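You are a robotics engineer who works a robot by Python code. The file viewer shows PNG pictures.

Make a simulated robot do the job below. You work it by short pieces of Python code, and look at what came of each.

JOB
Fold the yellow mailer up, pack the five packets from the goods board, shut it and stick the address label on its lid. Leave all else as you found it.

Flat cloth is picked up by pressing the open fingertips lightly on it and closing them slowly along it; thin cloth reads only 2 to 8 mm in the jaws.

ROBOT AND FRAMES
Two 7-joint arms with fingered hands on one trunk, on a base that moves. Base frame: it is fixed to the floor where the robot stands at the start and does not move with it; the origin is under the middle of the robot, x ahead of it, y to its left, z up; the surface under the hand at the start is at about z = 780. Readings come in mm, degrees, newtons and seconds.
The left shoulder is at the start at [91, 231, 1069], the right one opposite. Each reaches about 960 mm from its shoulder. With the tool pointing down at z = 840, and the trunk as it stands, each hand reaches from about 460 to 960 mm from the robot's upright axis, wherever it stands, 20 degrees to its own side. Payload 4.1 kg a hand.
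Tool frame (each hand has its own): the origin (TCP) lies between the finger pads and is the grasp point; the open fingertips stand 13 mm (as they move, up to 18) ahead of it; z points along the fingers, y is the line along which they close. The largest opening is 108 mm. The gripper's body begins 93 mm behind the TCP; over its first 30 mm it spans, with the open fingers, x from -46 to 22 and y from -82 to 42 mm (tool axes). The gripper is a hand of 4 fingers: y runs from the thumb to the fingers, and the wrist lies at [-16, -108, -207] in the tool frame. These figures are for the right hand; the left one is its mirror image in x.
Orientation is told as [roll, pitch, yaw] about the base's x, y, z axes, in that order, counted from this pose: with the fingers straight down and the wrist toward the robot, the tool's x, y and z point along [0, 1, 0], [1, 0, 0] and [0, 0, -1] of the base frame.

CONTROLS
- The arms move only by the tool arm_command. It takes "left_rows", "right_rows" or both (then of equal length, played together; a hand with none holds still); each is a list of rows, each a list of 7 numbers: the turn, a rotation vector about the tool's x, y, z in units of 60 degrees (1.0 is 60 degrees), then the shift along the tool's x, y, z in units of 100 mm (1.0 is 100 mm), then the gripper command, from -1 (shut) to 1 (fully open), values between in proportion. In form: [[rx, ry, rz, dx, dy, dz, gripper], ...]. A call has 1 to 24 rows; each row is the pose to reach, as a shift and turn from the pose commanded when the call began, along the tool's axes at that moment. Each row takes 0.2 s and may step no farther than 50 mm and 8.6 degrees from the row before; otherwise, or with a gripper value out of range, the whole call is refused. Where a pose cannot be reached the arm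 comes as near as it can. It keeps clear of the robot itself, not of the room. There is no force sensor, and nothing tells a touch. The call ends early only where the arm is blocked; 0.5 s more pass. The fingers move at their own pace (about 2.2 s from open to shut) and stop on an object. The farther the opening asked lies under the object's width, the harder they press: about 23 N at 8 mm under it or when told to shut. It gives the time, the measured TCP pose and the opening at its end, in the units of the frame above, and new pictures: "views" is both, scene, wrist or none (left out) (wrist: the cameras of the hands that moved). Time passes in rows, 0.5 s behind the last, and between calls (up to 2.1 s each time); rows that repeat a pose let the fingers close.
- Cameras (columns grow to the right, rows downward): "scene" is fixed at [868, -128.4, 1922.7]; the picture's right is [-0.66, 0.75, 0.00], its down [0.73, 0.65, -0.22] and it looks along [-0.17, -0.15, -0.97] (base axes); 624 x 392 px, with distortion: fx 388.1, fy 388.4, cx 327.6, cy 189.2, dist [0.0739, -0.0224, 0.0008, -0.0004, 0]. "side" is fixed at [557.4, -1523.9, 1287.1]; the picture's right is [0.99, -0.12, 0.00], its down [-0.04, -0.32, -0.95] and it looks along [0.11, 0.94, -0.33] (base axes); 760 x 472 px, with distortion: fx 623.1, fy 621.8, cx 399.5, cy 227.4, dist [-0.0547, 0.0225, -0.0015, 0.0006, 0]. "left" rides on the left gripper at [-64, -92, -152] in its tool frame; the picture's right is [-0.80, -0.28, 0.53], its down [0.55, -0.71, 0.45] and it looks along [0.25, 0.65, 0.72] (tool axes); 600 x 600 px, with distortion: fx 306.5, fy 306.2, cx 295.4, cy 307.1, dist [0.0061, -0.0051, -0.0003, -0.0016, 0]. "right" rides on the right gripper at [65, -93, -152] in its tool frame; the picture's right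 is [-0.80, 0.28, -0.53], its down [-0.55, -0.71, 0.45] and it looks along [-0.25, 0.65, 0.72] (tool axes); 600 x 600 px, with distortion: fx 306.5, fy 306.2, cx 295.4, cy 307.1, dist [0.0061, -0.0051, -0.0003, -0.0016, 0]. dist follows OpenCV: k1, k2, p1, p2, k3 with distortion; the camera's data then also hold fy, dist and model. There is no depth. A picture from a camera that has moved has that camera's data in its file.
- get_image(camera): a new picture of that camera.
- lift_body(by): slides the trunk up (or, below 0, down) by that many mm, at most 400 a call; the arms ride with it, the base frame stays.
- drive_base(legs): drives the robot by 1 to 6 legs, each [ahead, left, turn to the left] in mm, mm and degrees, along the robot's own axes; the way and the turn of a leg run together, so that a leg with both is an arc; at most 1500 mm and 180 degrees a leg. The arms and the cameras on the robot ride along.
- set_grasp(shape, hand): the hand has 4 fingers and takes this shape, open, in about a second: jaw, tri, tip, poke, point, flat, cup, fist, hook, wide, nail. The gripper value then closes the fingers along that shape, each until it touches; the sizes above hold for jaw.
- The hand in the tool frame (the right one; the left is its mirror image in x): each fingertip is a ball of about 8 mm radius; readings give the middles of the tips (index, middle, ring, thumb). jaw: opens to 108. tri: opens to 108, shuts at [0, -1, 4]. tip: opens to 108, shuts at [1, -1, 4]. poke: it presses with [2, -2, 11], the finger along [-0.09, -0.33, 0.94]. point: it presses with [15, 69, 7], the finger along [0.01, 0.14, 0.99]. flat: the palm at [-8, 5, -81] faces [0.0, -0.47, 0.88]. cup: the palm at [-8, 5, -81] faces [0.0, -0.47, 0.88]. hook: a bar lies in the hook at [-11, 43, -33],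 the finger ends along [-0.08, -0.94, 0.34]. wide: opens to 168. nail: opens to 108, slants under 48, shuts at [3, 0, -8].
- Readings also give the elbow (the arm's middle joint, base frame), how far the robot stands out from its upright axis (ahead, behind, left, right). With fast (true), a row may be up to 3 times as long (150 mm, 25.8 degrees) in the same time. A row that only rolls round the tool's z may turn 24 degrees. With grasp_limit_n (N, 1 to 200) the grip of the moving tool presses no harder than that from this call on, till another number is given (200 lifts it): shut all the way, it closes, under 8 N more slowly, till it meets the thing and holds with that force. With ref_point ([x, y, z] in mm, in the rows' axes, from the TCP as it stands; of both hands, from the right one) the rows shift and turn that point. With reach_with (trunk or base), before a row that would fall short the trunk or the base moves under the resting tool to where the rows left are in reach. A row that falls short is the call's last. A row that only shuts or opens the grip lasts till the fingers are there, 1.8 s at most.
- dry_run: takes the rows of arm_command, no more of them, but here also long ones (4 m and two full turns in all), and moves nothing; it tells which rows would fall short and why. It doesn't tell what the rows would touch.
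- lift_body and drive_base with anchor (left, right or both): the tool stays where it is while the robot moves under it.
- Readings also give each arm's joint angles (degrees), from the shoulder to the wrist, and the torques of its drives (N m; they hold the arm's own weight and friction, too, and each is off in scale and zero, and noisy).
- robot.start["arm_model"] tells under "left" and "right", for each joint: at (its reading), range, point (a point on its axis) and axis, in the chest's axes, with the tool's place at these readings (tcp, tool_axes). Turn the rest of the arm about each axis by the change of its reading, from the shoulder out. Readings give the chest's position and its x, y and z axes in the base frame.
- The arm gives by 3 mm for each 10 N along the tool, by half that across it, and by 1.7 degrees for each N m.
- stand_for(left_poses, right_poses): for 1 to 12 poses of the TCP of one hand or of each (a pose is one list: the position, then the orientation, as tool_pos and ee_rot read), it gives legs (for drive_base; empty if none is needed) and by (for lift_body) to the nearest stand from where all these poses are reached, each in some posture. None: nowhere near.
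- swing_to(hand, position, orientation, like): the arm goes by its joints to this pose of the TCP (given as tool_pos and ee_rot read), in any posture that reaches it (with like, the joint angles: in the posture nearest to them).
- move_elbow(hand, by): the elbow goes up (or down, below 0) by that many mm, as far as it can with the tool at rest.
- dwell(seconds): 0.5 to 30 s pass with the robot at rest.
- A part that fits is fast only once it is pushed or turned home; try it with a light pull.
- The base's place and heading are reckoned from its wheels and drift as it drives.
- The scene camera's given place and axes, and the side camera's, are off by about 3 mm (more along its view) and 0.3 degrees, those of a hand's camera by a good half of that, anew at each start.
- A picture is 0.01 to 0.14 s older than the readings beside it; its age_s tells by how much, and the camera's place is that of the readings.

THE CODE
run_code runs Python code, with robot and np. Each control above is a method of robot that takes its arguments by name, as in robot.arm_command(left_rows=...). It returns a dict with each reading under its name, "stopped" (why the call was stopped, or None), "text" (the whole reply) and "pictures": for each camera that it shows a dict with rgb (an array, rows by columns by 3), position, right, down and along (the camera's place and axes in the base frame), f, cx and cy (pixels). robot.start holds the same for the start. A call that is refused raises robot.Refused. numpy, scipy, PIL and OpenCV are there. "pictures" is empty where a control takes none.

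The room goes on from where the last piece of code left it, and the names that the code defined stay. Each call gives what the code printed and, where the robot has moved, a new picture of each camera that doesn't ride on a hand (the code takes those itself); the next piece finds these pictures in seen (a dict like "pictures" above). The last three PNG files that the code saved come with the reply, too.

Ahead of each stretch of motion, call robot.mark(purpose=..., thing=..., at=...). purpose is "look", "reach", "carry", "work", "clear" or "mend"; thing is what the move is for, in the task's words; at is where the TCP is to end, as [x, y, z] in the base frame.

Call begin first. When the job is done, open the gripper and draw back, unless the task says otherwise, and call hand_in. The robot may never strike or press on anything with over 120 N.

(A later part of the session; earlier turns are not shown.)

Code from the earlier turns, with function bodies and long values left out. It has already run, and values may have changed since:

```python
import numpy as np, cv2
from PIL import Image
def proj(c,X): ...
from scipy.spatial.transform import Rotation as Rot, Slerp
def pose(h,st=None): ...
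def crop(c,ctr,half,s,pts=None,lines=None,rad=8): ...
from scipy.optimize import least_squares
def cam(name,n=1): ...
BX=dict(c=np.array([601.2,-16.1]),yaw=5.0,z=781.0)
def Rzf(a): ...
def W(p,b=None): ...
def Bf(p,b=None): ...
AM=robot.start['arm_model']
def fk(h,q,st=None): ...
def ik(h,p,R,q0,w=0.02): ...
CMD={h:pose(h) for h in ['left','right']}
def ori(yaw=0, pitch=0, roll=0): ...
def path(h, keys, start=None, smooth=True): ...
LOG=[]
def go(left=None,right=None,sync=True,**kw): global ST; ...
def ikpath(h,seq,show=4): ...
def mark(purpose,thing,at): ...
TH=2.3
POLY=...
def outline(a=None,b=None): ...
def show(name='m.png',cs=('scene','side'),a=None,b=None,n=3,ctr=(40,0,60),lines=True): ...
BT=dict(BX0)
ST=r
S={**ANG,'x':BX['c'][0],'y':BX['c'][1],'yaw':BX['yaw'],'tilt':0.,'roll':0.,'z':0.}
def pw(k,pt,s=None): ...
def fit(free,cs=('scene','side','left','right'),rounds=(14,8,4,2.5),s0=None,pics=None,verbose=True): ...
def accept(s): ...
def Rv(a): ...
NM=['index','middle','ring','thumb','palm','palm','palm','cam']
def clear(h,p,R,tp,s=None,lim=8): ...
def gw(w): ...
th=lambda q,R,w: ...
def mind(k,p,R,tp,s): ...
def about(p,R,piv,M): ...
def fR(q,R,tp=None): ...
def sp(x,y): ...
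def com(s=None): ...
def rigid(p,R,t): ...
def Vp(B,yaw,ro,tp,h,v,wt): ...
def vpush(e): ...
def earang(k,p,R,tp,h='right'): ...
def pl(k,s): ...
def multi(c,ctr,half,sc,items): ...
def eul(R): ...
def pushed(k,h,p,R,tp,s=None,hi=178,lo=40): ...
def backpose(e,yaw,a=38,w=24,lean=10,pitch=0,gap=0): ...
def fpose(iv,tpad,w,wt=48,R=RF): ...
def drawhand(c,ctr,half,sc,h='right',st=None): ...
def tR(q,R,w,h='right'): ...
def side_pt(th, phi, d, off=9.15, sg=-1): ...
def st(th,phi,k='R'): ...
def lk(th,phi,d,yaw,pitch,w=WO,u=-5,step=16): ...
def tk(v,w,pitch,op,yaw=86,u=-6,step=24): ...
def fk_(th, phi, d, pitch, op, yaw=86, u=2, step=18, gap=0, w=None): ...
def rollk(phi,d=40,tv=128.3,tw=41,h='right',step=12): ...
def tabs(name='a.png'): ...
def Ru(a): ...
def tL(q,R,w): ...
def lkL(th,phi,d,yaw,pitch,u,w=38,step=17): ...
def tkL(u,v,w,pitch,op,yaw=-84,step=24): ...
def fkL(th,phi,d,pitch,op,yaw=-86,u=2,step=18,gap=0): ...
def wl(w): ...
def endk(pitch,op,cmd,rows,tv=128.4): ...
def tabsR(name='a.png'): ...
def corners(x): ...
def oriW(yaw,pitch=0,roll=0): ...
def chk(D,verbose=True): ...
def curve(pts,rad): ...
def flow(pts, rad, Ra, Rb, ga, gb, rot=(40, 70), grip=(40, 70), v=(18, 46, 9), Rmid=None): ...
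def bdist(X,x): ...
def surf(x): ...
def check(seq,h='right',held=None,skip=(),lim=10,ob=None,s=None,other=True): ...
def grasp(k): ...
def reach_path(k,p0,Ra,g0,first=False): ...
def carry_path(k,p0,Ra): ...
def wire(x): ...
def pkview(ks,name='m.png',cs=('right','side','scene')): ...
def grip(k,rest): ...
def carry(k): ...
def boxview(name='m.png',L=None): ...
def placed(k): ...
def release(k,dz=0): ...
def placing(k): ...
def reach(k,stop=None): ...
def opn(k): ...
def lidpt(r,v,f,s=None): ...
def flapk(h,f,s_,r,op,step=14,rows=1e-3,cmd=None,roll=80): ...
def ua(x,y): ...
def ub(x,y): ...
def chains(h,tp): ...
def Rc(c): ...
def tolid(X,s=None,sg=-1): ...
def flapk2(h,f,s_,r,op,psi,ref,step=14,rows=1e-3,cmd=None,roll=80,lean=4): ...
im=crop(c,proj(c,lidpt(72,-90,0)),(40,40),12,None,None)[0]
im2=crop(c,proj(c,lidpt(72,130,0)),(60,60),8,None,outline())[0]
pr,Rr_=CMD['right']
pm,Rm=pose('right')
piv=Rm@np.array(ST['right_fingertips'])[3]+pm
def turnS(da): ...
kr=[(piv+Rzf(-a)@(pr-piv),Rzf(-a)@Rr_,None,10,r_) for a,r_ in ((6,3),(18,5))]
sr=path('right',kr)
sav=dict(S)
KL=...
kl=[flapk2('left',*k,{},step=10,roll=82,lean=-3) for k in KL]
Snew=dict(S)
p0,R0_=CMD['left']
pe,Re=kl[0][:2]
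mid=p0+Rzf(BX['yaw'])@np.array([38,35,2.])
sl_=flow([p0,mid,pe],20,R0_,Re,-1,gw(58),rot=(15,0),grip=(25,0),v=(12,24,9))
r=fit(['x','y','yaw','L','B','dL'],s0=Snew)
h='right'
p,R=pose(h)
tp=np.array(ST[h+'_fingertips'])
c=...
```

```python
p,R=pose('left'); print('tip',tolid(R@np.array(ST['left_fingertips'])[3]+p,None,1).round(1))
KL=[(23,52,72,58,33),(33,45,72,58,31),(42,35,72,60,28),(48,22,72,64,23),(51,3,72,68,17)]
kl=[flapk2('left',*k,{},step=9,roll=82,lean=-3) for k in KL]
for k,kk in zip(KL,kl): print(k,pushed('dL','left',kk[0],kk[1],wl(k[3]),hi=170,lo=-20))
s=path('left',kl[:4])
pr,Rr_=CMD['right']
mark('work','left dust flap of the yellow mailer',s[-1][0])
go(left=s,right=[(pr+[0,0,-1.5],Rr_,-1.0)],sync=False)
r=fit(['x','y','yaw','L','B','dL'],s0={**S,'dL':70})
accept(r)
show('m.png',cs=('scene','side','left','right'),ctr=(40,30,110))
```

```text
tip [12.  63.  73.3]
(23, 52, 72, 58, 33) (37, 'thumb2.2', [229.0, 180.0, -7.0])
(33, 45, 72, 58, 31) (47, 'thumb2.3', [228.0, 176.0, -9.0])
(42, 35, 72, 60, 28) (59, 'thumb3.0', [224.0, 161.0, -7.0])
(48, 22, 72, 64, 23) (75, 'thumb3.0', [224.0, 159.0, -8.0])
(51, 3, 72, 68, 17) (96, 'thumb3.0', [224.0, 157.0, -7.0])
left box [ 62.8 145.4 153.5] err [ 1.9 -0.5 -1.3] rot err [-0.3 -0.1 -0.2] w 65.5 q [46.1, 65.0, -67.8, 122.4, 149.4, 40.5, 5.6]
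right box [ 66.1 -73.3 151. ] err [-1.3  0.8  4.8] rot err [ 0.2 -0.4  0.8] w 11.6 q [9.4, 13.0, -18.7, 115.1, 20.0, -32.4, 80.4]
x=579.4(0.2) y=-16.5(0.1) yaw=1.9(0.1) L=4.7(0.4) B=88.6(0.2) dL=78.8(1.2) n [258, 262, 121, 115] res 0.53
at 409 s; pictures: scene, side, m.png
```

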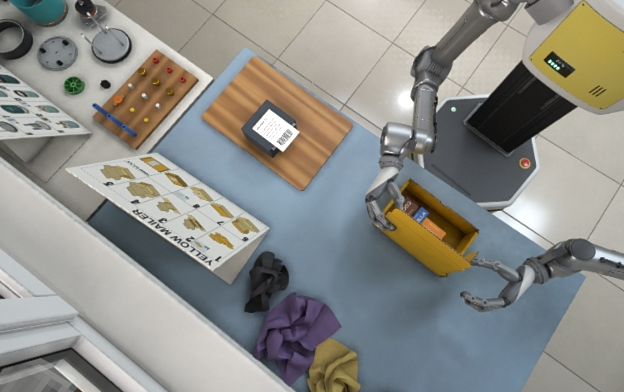

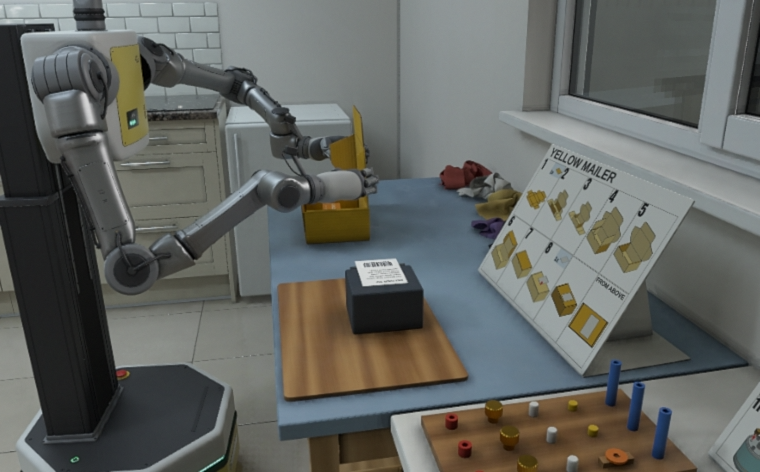

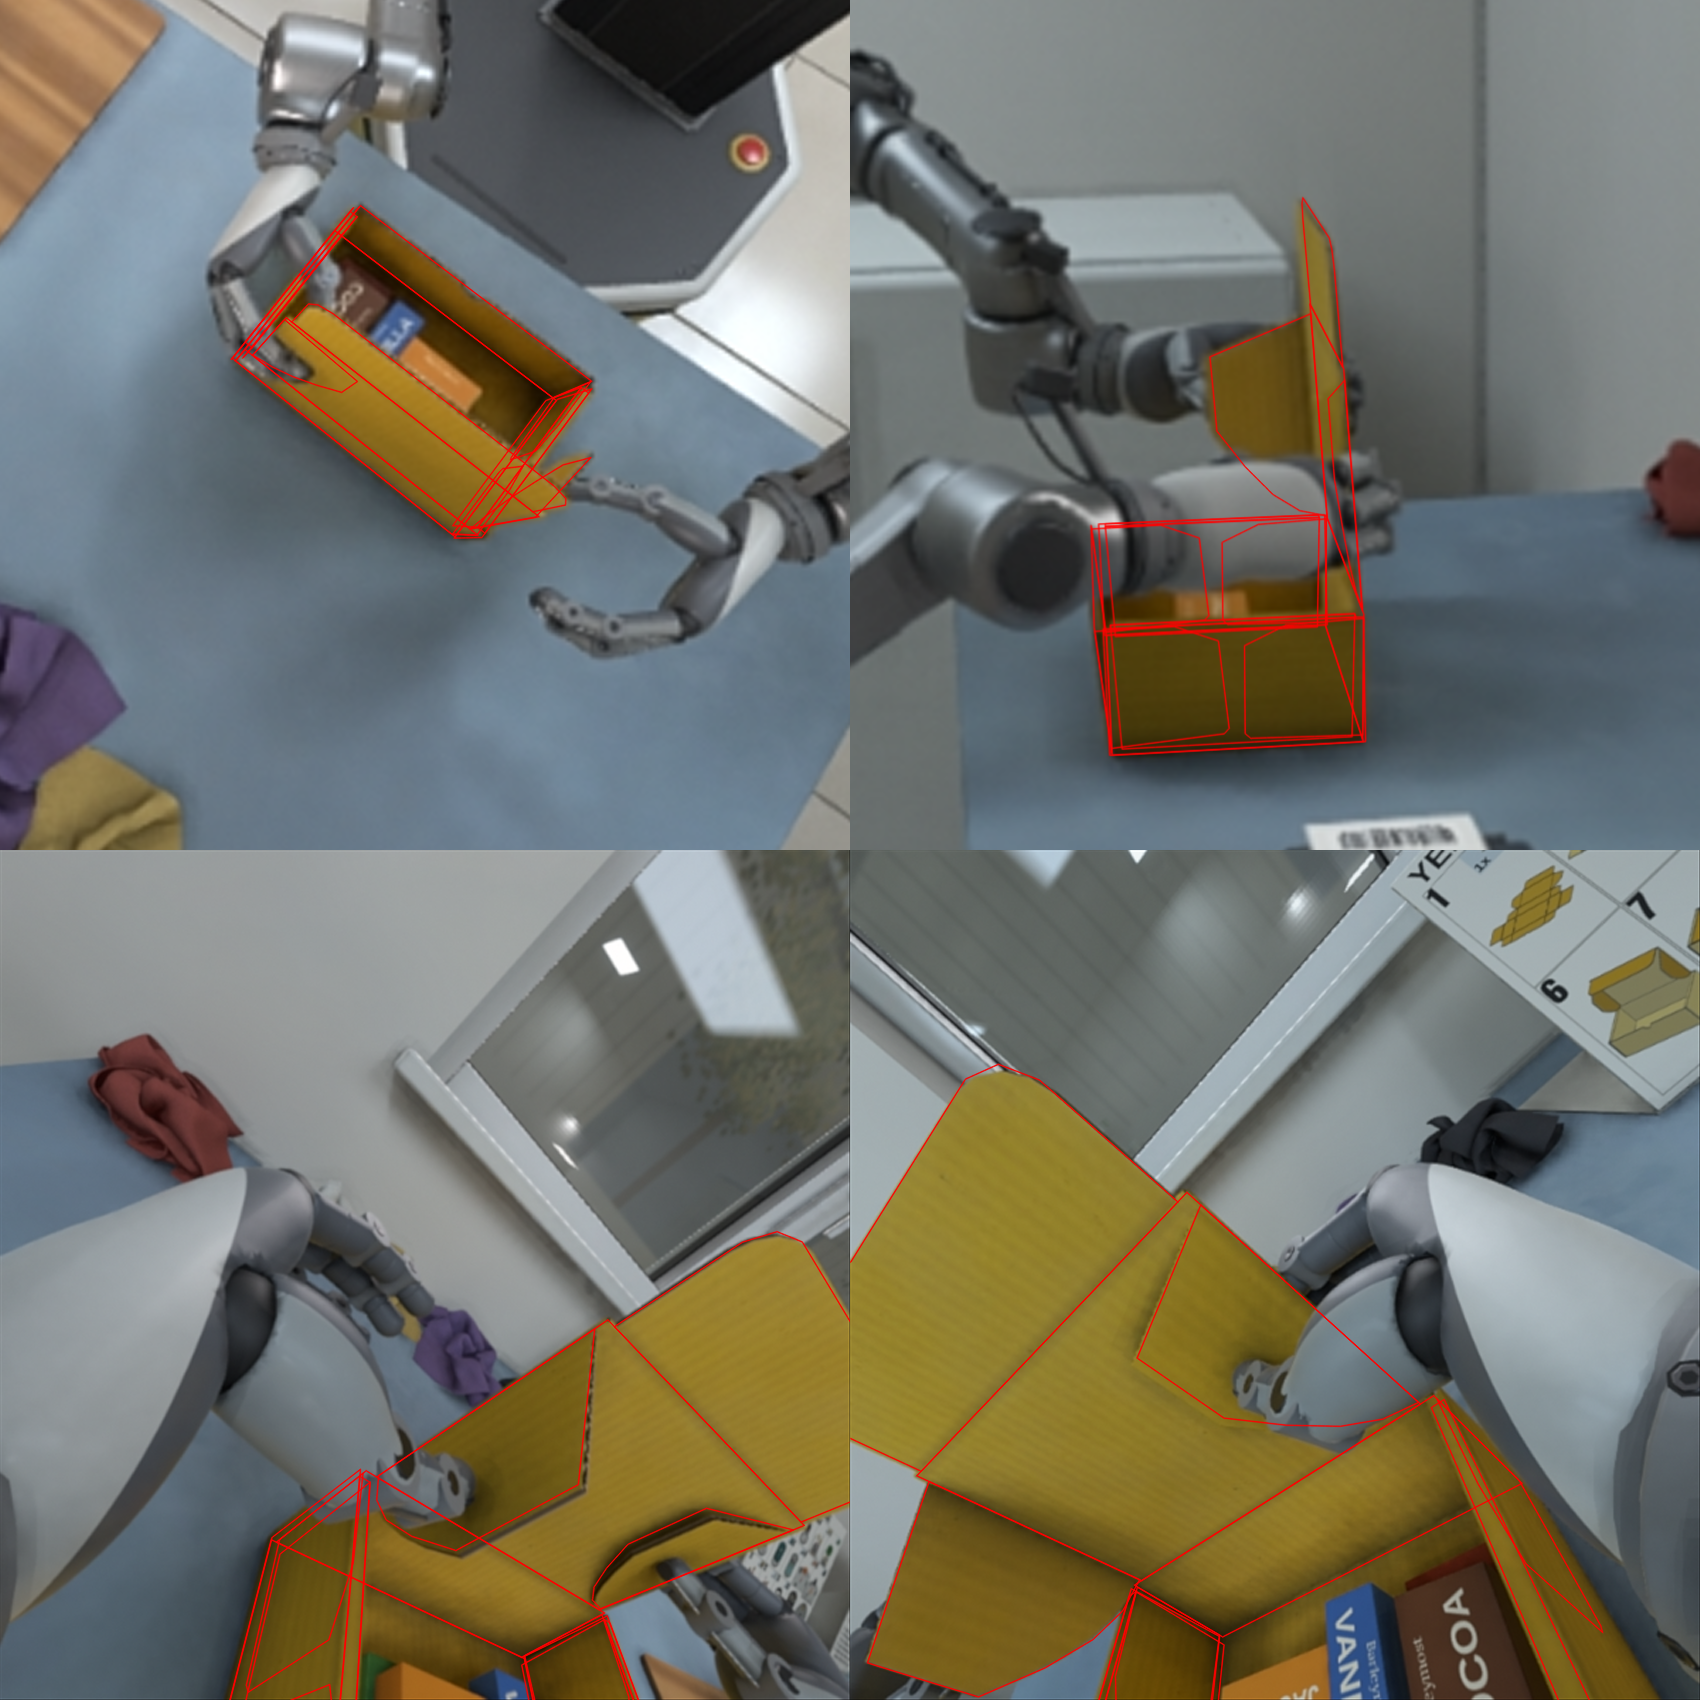

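```python
KP=[(51,3,72,68,17),(47,-17,72,64,13),(39,-32,72,50,10)]
kp=[flapk2('left',*k,{},step=12,roll=82,lean=-3) for k in KP]
for k,kk in zip(KP,kp):
    t=wl(k[3]); print(k[:5],[tolid(kk[1]@x+kk[0],None,1).round(0).tolist() for x in t[:3]])
s=path('left',kp)
mark('work','left dust flap of the yellow mailer',s[-1][0])
go(left=s,grasp_limit_n=16)
r=fit(['x','y','yaw','L','B','dL'],s0={**S,'dL':140})
accept(r)
show('m.png',cs=('scene','side','left','right'),ctr=(40,30,110))
```

```text
(51, 3, 72, 68, 17) [[-30.0, 24.0, 85.0], [-29.0, 27.0, 65.0], [-27.0, 33.0, 48.0]]
(47, -17, 72, 64, 13) [[-31.0, -3.0, 84.0], [-31.0, 0.0, 65.0], [-29.0, 6.0, 47.0]]
(39, -32, 72, 50, 10) [[-26.0, -24.0, 83.0], [-25.0, -21.0, 64.0], [-24.0, -15.0, 47.0]]
left box [ 66.4  82.4 151.7] err [ 2.2  0.  -1.8] rot err [-0.1  0.1  0.2] w 47.5 q [50.7, 59.5, -69.2, 115.5, 146.7, 26.5, 7.9]
right box [ 67.4 -73.3 150.7] err [-0.2  0.2  4.5] rot err [ 0.2 -0.4  0.5] w 11.3 q [9.3, 12.7, -18.6, 115.1, 19.6, -32.6, 80.5]
x=584.0(0.2) y=-13.4(0.2) yaw=-1.4(0.1) L=4.8(0.4) B=88.1(0.3) dL=135.0(0.4) n [187, 247, 152, 110] res 0.55
at 412 s; pictures: scene, side, m.png
```

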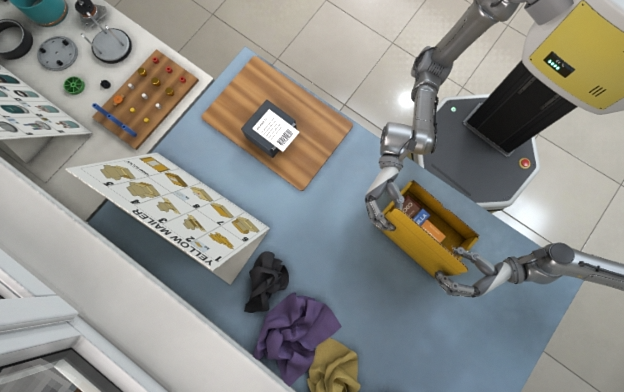

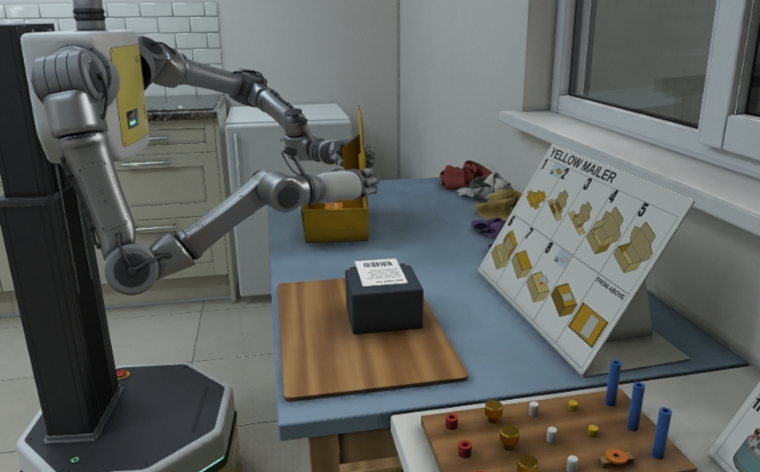

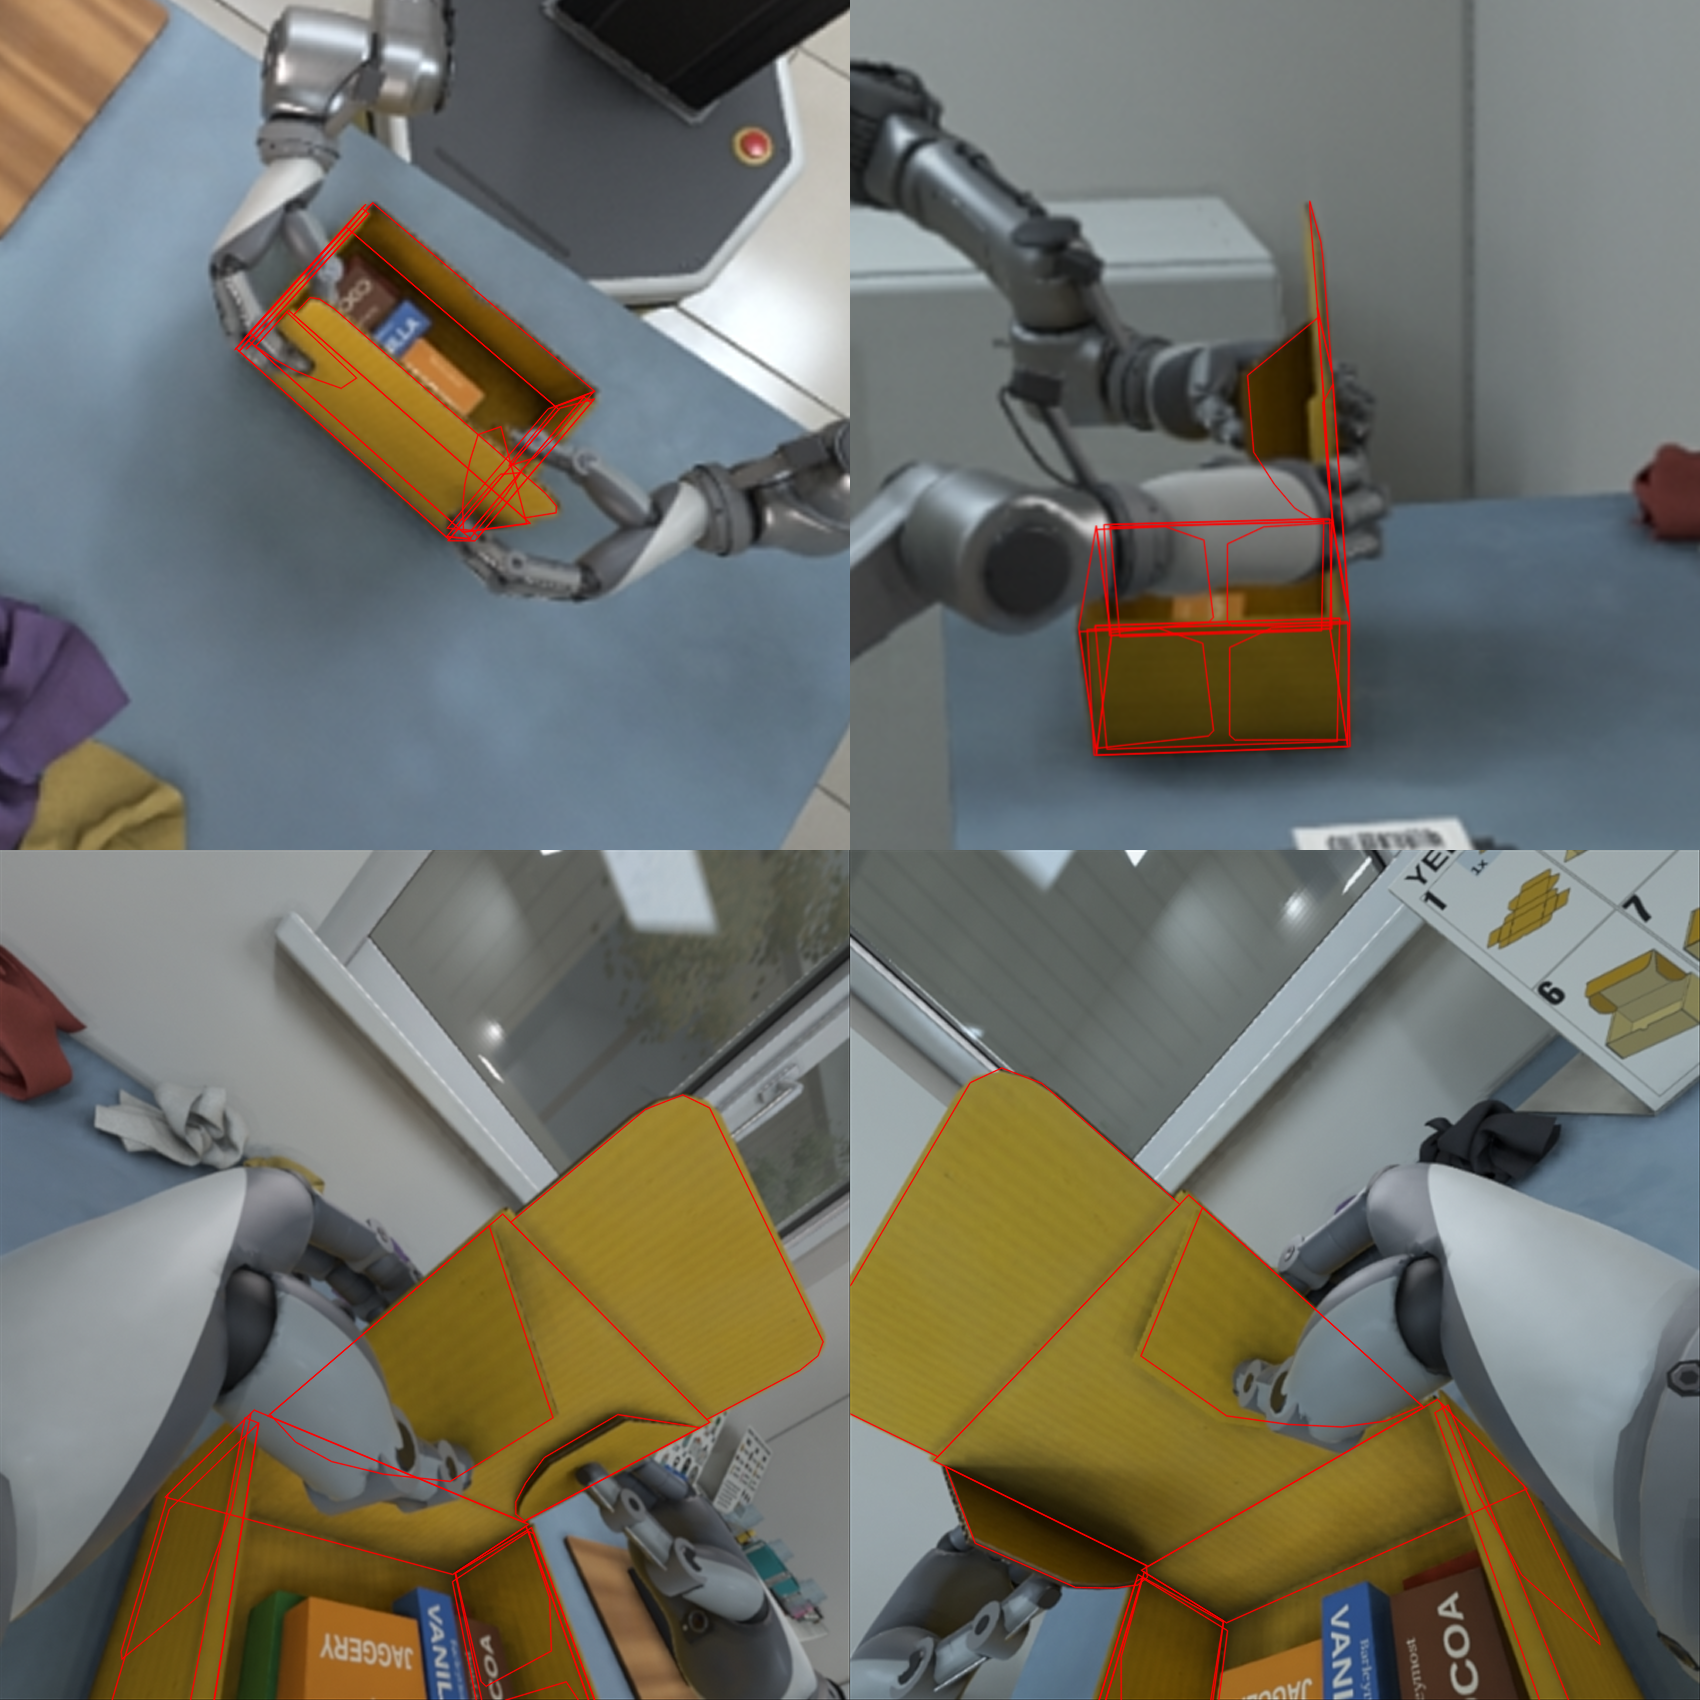

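```python
p,R=pose('left'); print('tip',[tolid(R@x+p,None,1).round(0).tolist() for x in np.array(ST['left_fingertips'])])
KP=[(37,-40,72,33,12),(27,-47,72,20,11),(20,-50,72,11,10),(15.5,-51,72,3,10)]
kp=[flapk2('left',*k,{},step=9,roll=82,lean=-4,rows=1.5) for k in KP]
s=path('left',kp); s.append((s[-1][0],s[-1][1],-1.0))
mark('work','left dust flap of the yellow mailer',s[-1][0])
go(left=s,grasp_limit_n=18)
print(np.round(ST['left_fingertips'],1))
r=fit(['x','y','yaw','L','B'],s0={**S,'dL':175})
accept(r)
p,R=pose('left'); print('tip',[tolid(R@x+p,None,1).round(0).tolist() for x in np.array(ST['left_fingertips'])])
show('m.png',cs=('scene','side','left','right'),ctr=(40,30,110))
```

```text
tip [[-16.0, -22.0, 82.0], [-16.0, -19.0, 64.0], [-15.0, -14.0, 46.0], [45.0, -34.0, 69.0]]
left box [ 69.4  61.5 151. ] err [2.2 0.7 0.4] rot err [-0.1  0.2  0.2] w 18.6 q [51.9, 56.2, -69.0, 111.3, 144.4, 22.5, 8.9]
right box [ 66.2 -71.8 150.8] err [-1.   0.9  4.6] rot err [ 0.2 -0.5  0.4] w 11.1 q [9.2, 12.7, -18.6, 115.2, 19.6, -32.5, 80.4]
[[ -7.9   7.7   3.7]
 [  9.6   9.2   2.7]
 [ 28.   12.1   0.8]
 [  0.4 -19.2   0.8]]
x=583.8(0.2) y=-12.8(0.2) yaw=-1.3(0.1) L=5.0(0.3) B=88.5(0.2) n [180, 228, 139, 142] res 0.48
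tip [[-7.0, -50.0, 79.0], [-7.0, -46.0, 62.0], [-10.0, -41.0, 44.0], [21.0, -50.0, 72.0]]
at 414 s; pictures: scene, side, m.png
```

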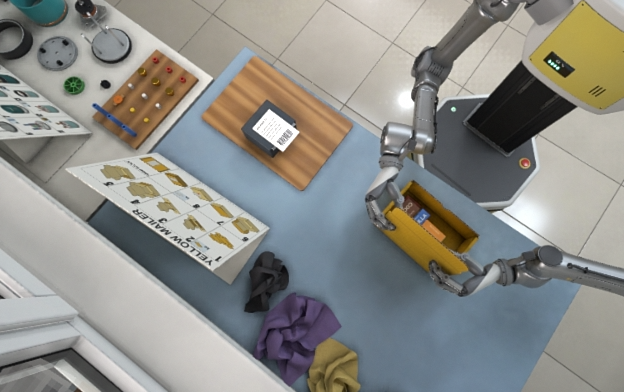

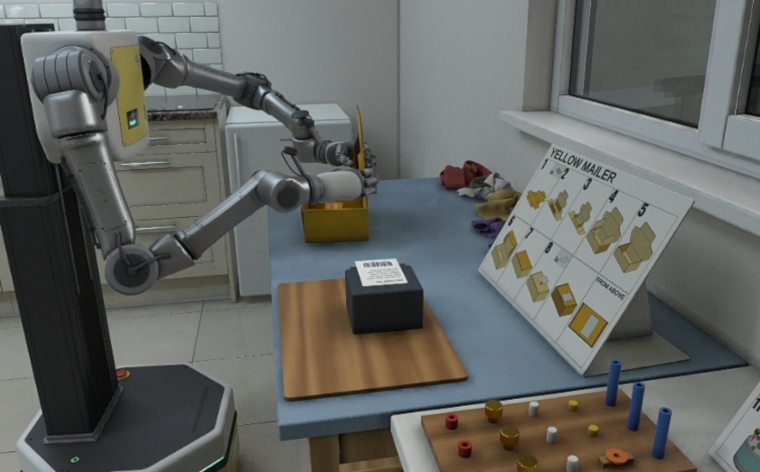

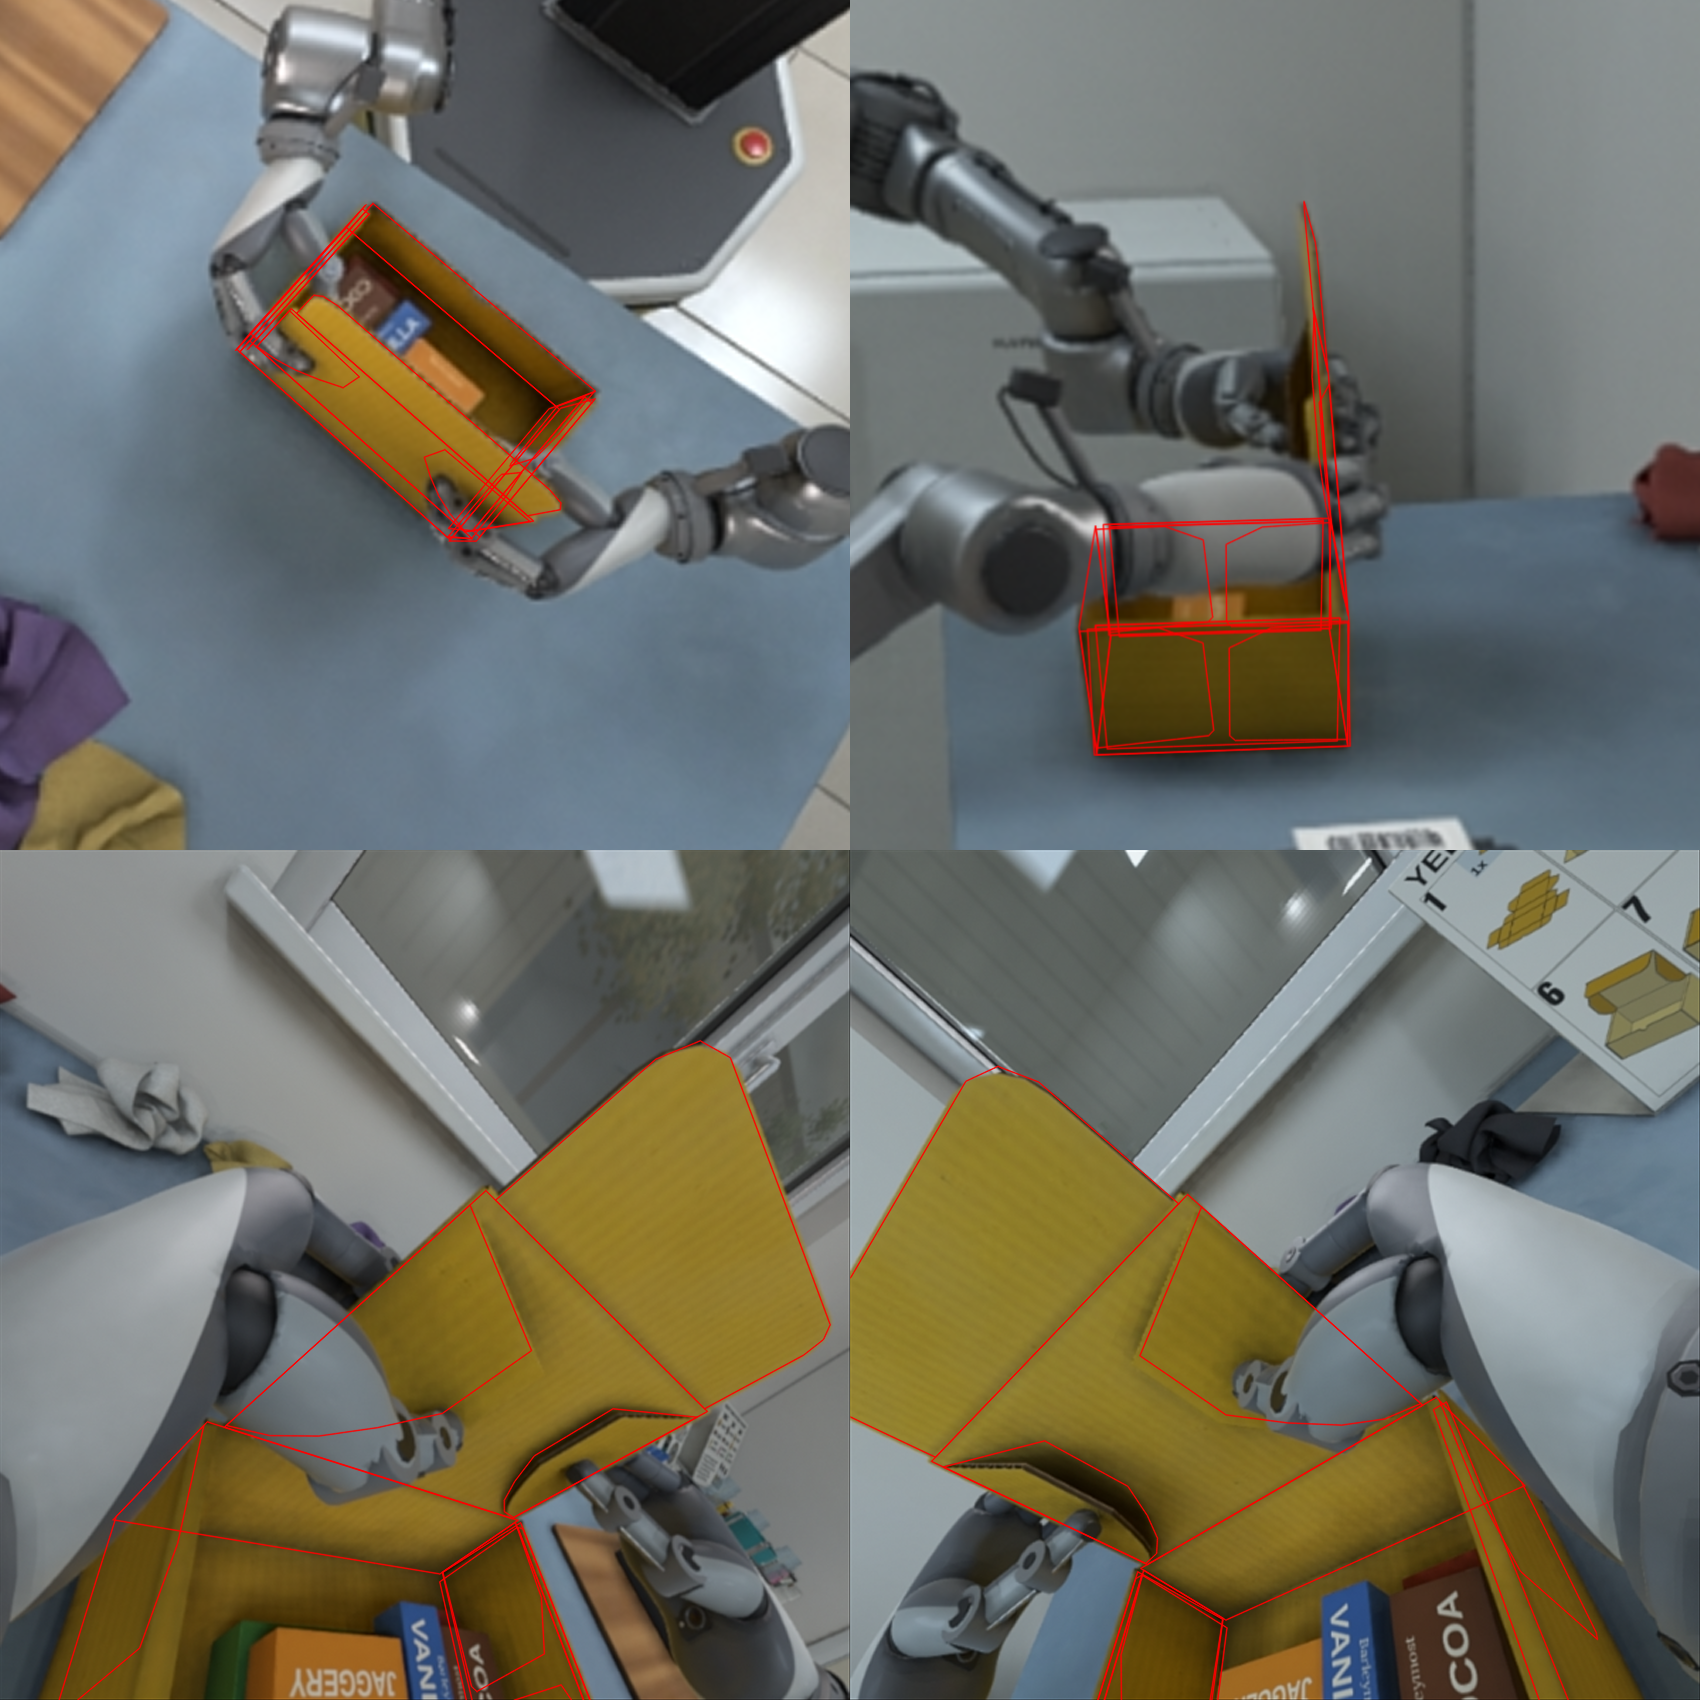

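```python
p0,R0_=CMD['left']
s=[(p0+R0_@np.array([0,d,0]),R0_,-1.0) for d in (2.5,5)]
mark('work','left dust flap of the yellow mailer',s[-1][0])
go(left=s,grasp_limit_n=24)
print(np.round(ST['left_fingertips'],1))
r=fit(['x','y','yaw','L','B'],s0={**S,'dL':175})
accept(r)
for h,sg in (('left',1),('right',-1)):
    p,R=pose(h); print('tip',[tolid(R@x+p,None,sg).round(0).tolist() for x in np.array(ST[h+'_fingertips'])])
show('m.png',cs=('left','right'),ctr=(40,30,110))
```

```text
left box [ 73.   62.3 151.2] err [0.6 1.5 0.2] rot err [-0.1  0.4 -0.1] w 5.8 q [52.1, 56.2, -68.9, 110.6, 144.3, 21.7, 9.4]
right box [ 65.9 -72.1 150.7] err [-1.3  1.4  4.5] rot err [ 0.2 -0.4  0.6] w 11.6 q [9.2, 12.8, -18.6, 115.1, 19.7, -32.4, 80.4]
[[ -9.3   1.7   4. ]
 [ 11.4   3.1   4.2]
 [ 28.1   6.5  -1. ]
 [ -0.2 -17.8   1.8]]
x=582.0(0.2) y=-13.8(0.2) yaw=-0.4(0.1) L=5.6(0.3) B=87.9(0.2) n [184, 222, 151, 142] res 0.52
tip [[-6.0, -50.0, 81.0], [-7.0, -47.0, 60.0], [-9.0, -39.0, 44.0], [14.0, -49.0, 72.0]]
tip [[-7.0, -36.0, 79.0], [-6.0, -33.0, 64.0], [-7.0, -25.0, 47.0], [12.0, -38.0, 73.0]]
at 415 s; pictures: scene, side, m.png
```

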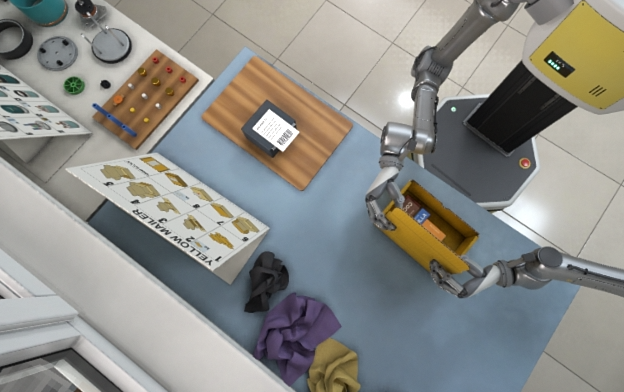

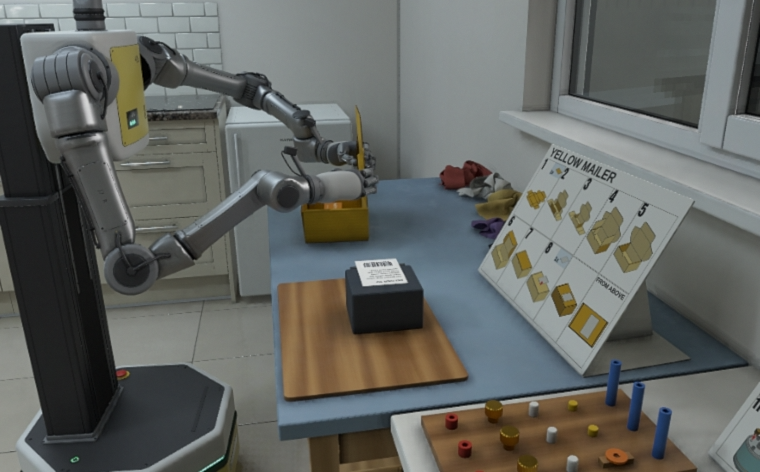

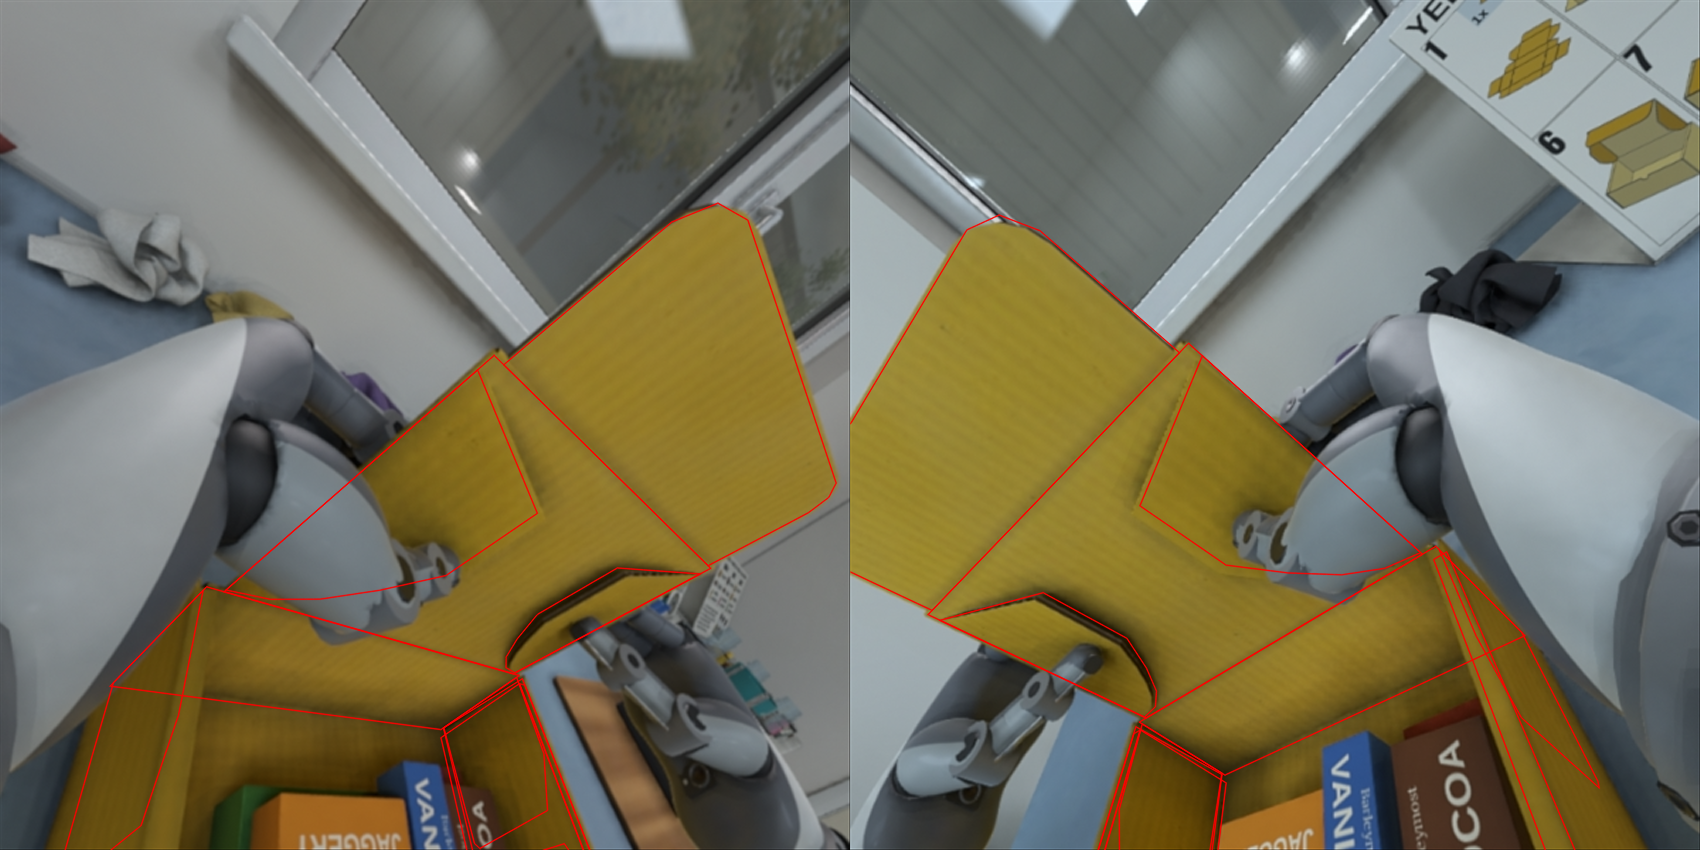

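```python
print(POLY['T'],POLY['L'],POLY['F'],POLY['eBL'])
def tuckpt(d,v,g,s=None):   # d from the tuck's crease, g off its outer face side (centre plane)
    return pw('T',(152+144.5+d,v,TH/2-g),s)
print(Bf(tuckpt(0,0,0)),Bf(lidpt(144.5,0,0)),Bf(tuckpt(72,0,0)))
q0=np.array(ST['left_joint angles'],float)
stages=[(dict(L=5,T=0),60,25,22),(dict(L=5,T=45),56,10,15),(dict(L=8,T=98),54,9,0),(dict(L=36,T=100,B=85),52,9,-3),(dict(L=68,T=100,B=85),46,9,25),(dict(L=95,T=85,B=85),-20,30,30)]
for roll,yaw in ((0,0),(0,-20),(20,0),(20,-10),(35,0),(50,0)):
    q=np.array([52,50,-50,110,90,-60,-10.]); out=[]
    for st,d,g,pit in stages:
        R=Rzf(yaw)@Rv(-pit)@ori(0,0,-roll); p=tuckpt(d,15,g,{**S,**st})-R@wl(60)[3]
        for _ in range(2): q,e=ik('left',p,R,q)
        out.append('%s%s'%(q.round(0).astype(int).tolist(),' e%.0f'%e if e>.5 else ''))
    print(roll,yaw); print('  '+'\n  '.join(out))
```

```text
[(296.5, -102), (352, -102), (363, -97), (368, -86), (368, 86), (363, 97), (352, 102), (296.5, 102)] [(152, -107), (296.5, -107), (296.5, 107), (152, 107)] [(-74, -114.5), (-152, -114.5), (-152, 114.5), (-74, 114.5)] [(77, 114.5), (77, 181), (80, 184.3), (134.5, 184.3), (146.5, 160), (149.5, 114.5)]
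[ 67.86   0.   223.32] [ 67.86  -0.   223.32] [ 62.73  -0.   295.14]
0 0
  [66, 24, -50, 106, 15, -98, 68]
  [67, 27, -54, 115, 24, -105, 76]
  [68, 29, -57, 113, 40, -104, 81]
  [66, 31, -63, 120, 41, -104, 89]
  [59, 30, -87, 127, -3, -106, 100]
  [51, 27, -85, 128, -16, -109, 94]
0 -20
  [62, 27, -45, 109, 24, -83, 52]
  [61, 27, -45, 117, 28, -93, 55]
  [60, 24, -46, 113, 38, -100, 55]
  [55, 24, -49, 119, 36, -102, 59]
  [37, 28, -65, 128, -9, -83, 65]
  [33, 29, -68, 130, -19, -81, 66]
20 0
  [55, 23, -37, 111, 16, -84, 66]
  [53, 22, -37, 119, 20, -94, 69]
  [50, 20, -35, 117, 30, -101, 71]
  [43, 20, -38, 123, 27, -102, 73]
  [27, 24, -57, 128, -16, -79, 75]
  [23, 25, -60, 130, -25, -77, 76]
20 -10
  [55, 25, -35, 111, 26, -77, 58]
  [53, 25, -36, 118, 29, -87, 63]
  [51, 24, -36, 116, 38, -94, 65]
  [45, 24, -39, 122, 36, -96, 68]
  [24, 25, -51, 129, -6, -70, 65]
  [19, 25, -54, 131, -15, -66, 65]
35 0
  [47, 19, -27, 112, 21, -74, 62]
  [44, 19, -28, 120, 23, -84, 66]
  [42, 18, -27, 119, 31, -91, 70]
  [35, 18, -30, 125, 28, -92, 72]
  [13, 18, -42, 128, -7, -60, 63]
  [8, 18, -44, 130, -14, -55, 62]
50 0
  [41, 16, -19, 111, 29, -63, 57]
  [37, 16, -20, 120, 29, -72, 63]
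  [34, 15, -20, 120, 34, -81, 69]
  [26, 15, -23, 126, 32, -81, 70]
  [6, 13, -31, 127, 12, -46, 50]
  [1, 13, -33, 130, 9, -41, 47]
at 415 s; pictures: none, as the robot has not moved
```

```python
def scan(h,p,R,j3s=(-100,-80,-60,-40,-20,0)):
    rg=np.array(AM[h]['range'],float); rg[4]=[-400,400]; rg[6]=[-400,400]; rg[5]=[-179,0]; out=[]; q=np.array([50,40,-50,115,60,-70,30.]); idx=[0,1,3,4,5,6]
    for j3 in j3s:
        def f(x):
            qq=np.insert(x,2,j3); a,b,_,_=fk(h,qq); return np.r_[a-p,3*np.degrees(Rot.from_matrix(b@R.T).as_rotvec())]
        s=least_squares(f,np.clip(q[idx],rg[idx,0]+1,rg[idx,1]-1),bounds=(rg[idx,0],rg[idx,1])); q=np.insert(s.x,2,j3)
        w=q.copy(); w[[4,6]]=(w[[4,6]]+180)%360-180
        out.append('%s%s ez%.0f'%(w.round(0).astype(int).tolist(),'!' if np.linalg.norm(s.fun)>1 else '',fk(h,q)[2][3][2]))
    return out
for roll in (35,60,80):
    print('roll',roll)
    for st,d,g,pit in stages[0:5:2]+[stages[3]]:
        R=Rv(-pit)@ori(0,0,-roll); p=tuckpt(d,15 if roll<70 else 60,g,{**S,**st})-R@wl(60)[3]
        print(' ',st,pit); print('    '+'\n    '.join(scan('left',p,R,(-85,-65,-45,-25))))
```

```text
roll 35
  {'L': 5, 'T': 0} 22
    [82, 54, -85, 113, 17, -44, 122] ez1211
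    [68, 48, -65, 113, 22, -52, 103] ez1127
    [55, 36, -45, 113, 24, -63, 83] ez1031
    [46, 17, -25, 112, 20, -75, 59] ez944
  {'L': 8, 'T': 98} 0
    [79, 55, -85, 122, 37, -48, 119] ez1200
    [65, 49, -65, 122, 41, -60, 105] ez1112
    [51, 37, -45, 121, 39, -75, 89] ez1010
    [41, 15, -25, 119, 29, -93, 67] ez914
  {'L': 68, 'T': 100, 'B': 85} 25
    [49, 48, -85, 127, -21, -61, 124] ez1020
    [32, 40, -65, 127, -16, -59, 101] ez925
    [15, 22, -45, 128, -8, -59, 69] ez830
    [3, -10, -25, 129, 0, -65, 25] ez801
  {'L': 36, 'T': 100, 'B': 85} -3
    [73, 54, -85, 127, 32, -52, 122] ez1162
    [58, 48, -65, 127, 35, -64, 107] ez1071
    [43, 35, -45, 126, 34, -79, 89] ez964
    [32, 10, -25, 124, 24, -97, 64] ez869
roll 60
  {'L': 5, 'T': 0} 22
    [75, 56, -85, 96, -41, -14, -174] ez1178
    [60, 51, -65, 104, 1, -19, 130] ez1090
    [48, 41, -45, 109, 26, -31, 92] ez1008
    [40, 25, -25, 110, 37, -47, 65] ez929
  {'L': 8, 'T': 98} 0
    [68, 59, -85, 115, 3, -23, 152] ez1145
    [54, 53, -65, 119, 24, -32, 122] ez1068
    [41, 43, -45, 120, 36, -46, 99] ez980
    [32, 23, -25, 120, 39, -64, 77] ez890
  {'L': 68, 'T': 100, 'B': 85} 25
    [48, 54, -85, 111, -61, -34, 176] ez1033
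    [31, 48, -65, 112, -50, -22, 152] ez952
    [13, 33, -45, 120, -3, -23, 87] ez854
    [3, 11, -25, 126, 30, -41, 38] ez798
  {'L': 36, 'T': 100, 'B': 85} -3
    [61, 58, -85, 120, -2, -26, 153] ez1111
    [46, 53, -65, 123, 18, -35, 124] ez1031
    [33, 41, -45, 125, 31, -48, 99] ez941
    [23, 20, -25, 125, 36, -67, 75] ez852
roll 80
  {'L': 5, 'T': 0} 22
    [75, 59, -85, 85, -114, -25, -88] ez1186
    [65, 57, -65, 88, -140, -14, -70] ez1136
    [51, 52, -45, 100, 144, -4, -4]! ez1062
    [38, 36, -25, 104, 82, -22, 40]! ez950
  {'L': 8, 'T': 98} 0
    [68, 63, -85, 99, -104, -14, -89] ez1158
    [57, 62, -65, 104, -145, 0, -53] ez1118
    [29, 46, -45, 103, -43, 0, 180]! ez946
    [18, 34, -25, 103, -131, 0, -104]! ez879
  {'L': 68, 'T': 100, 'B': 85} 25
    [49, 57, -85, 98, -107, -39, -123] ez1051
    [36, 55, -65, 99, -123, -27, -113] ez1003
    [25, 51, -45, 104, -156, -14, -86] ez954
    [7, 31, -25, 120, 84, -18, 16] ez844
  {'L': 36, 'T': 100, 'B': 85} -3
    [60, 63, -85, 104, -94, -16, -103] ez1123
    [48, 61, -65, 105, -116, -3, -87] ez1075
    [23, 47, -45, 106, -56, 0, -170]! ez930
    [11, 36, -25, 109, -146, 0, -90]! ez869
at 415 s; pictures: none, as the robot has not moved
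```

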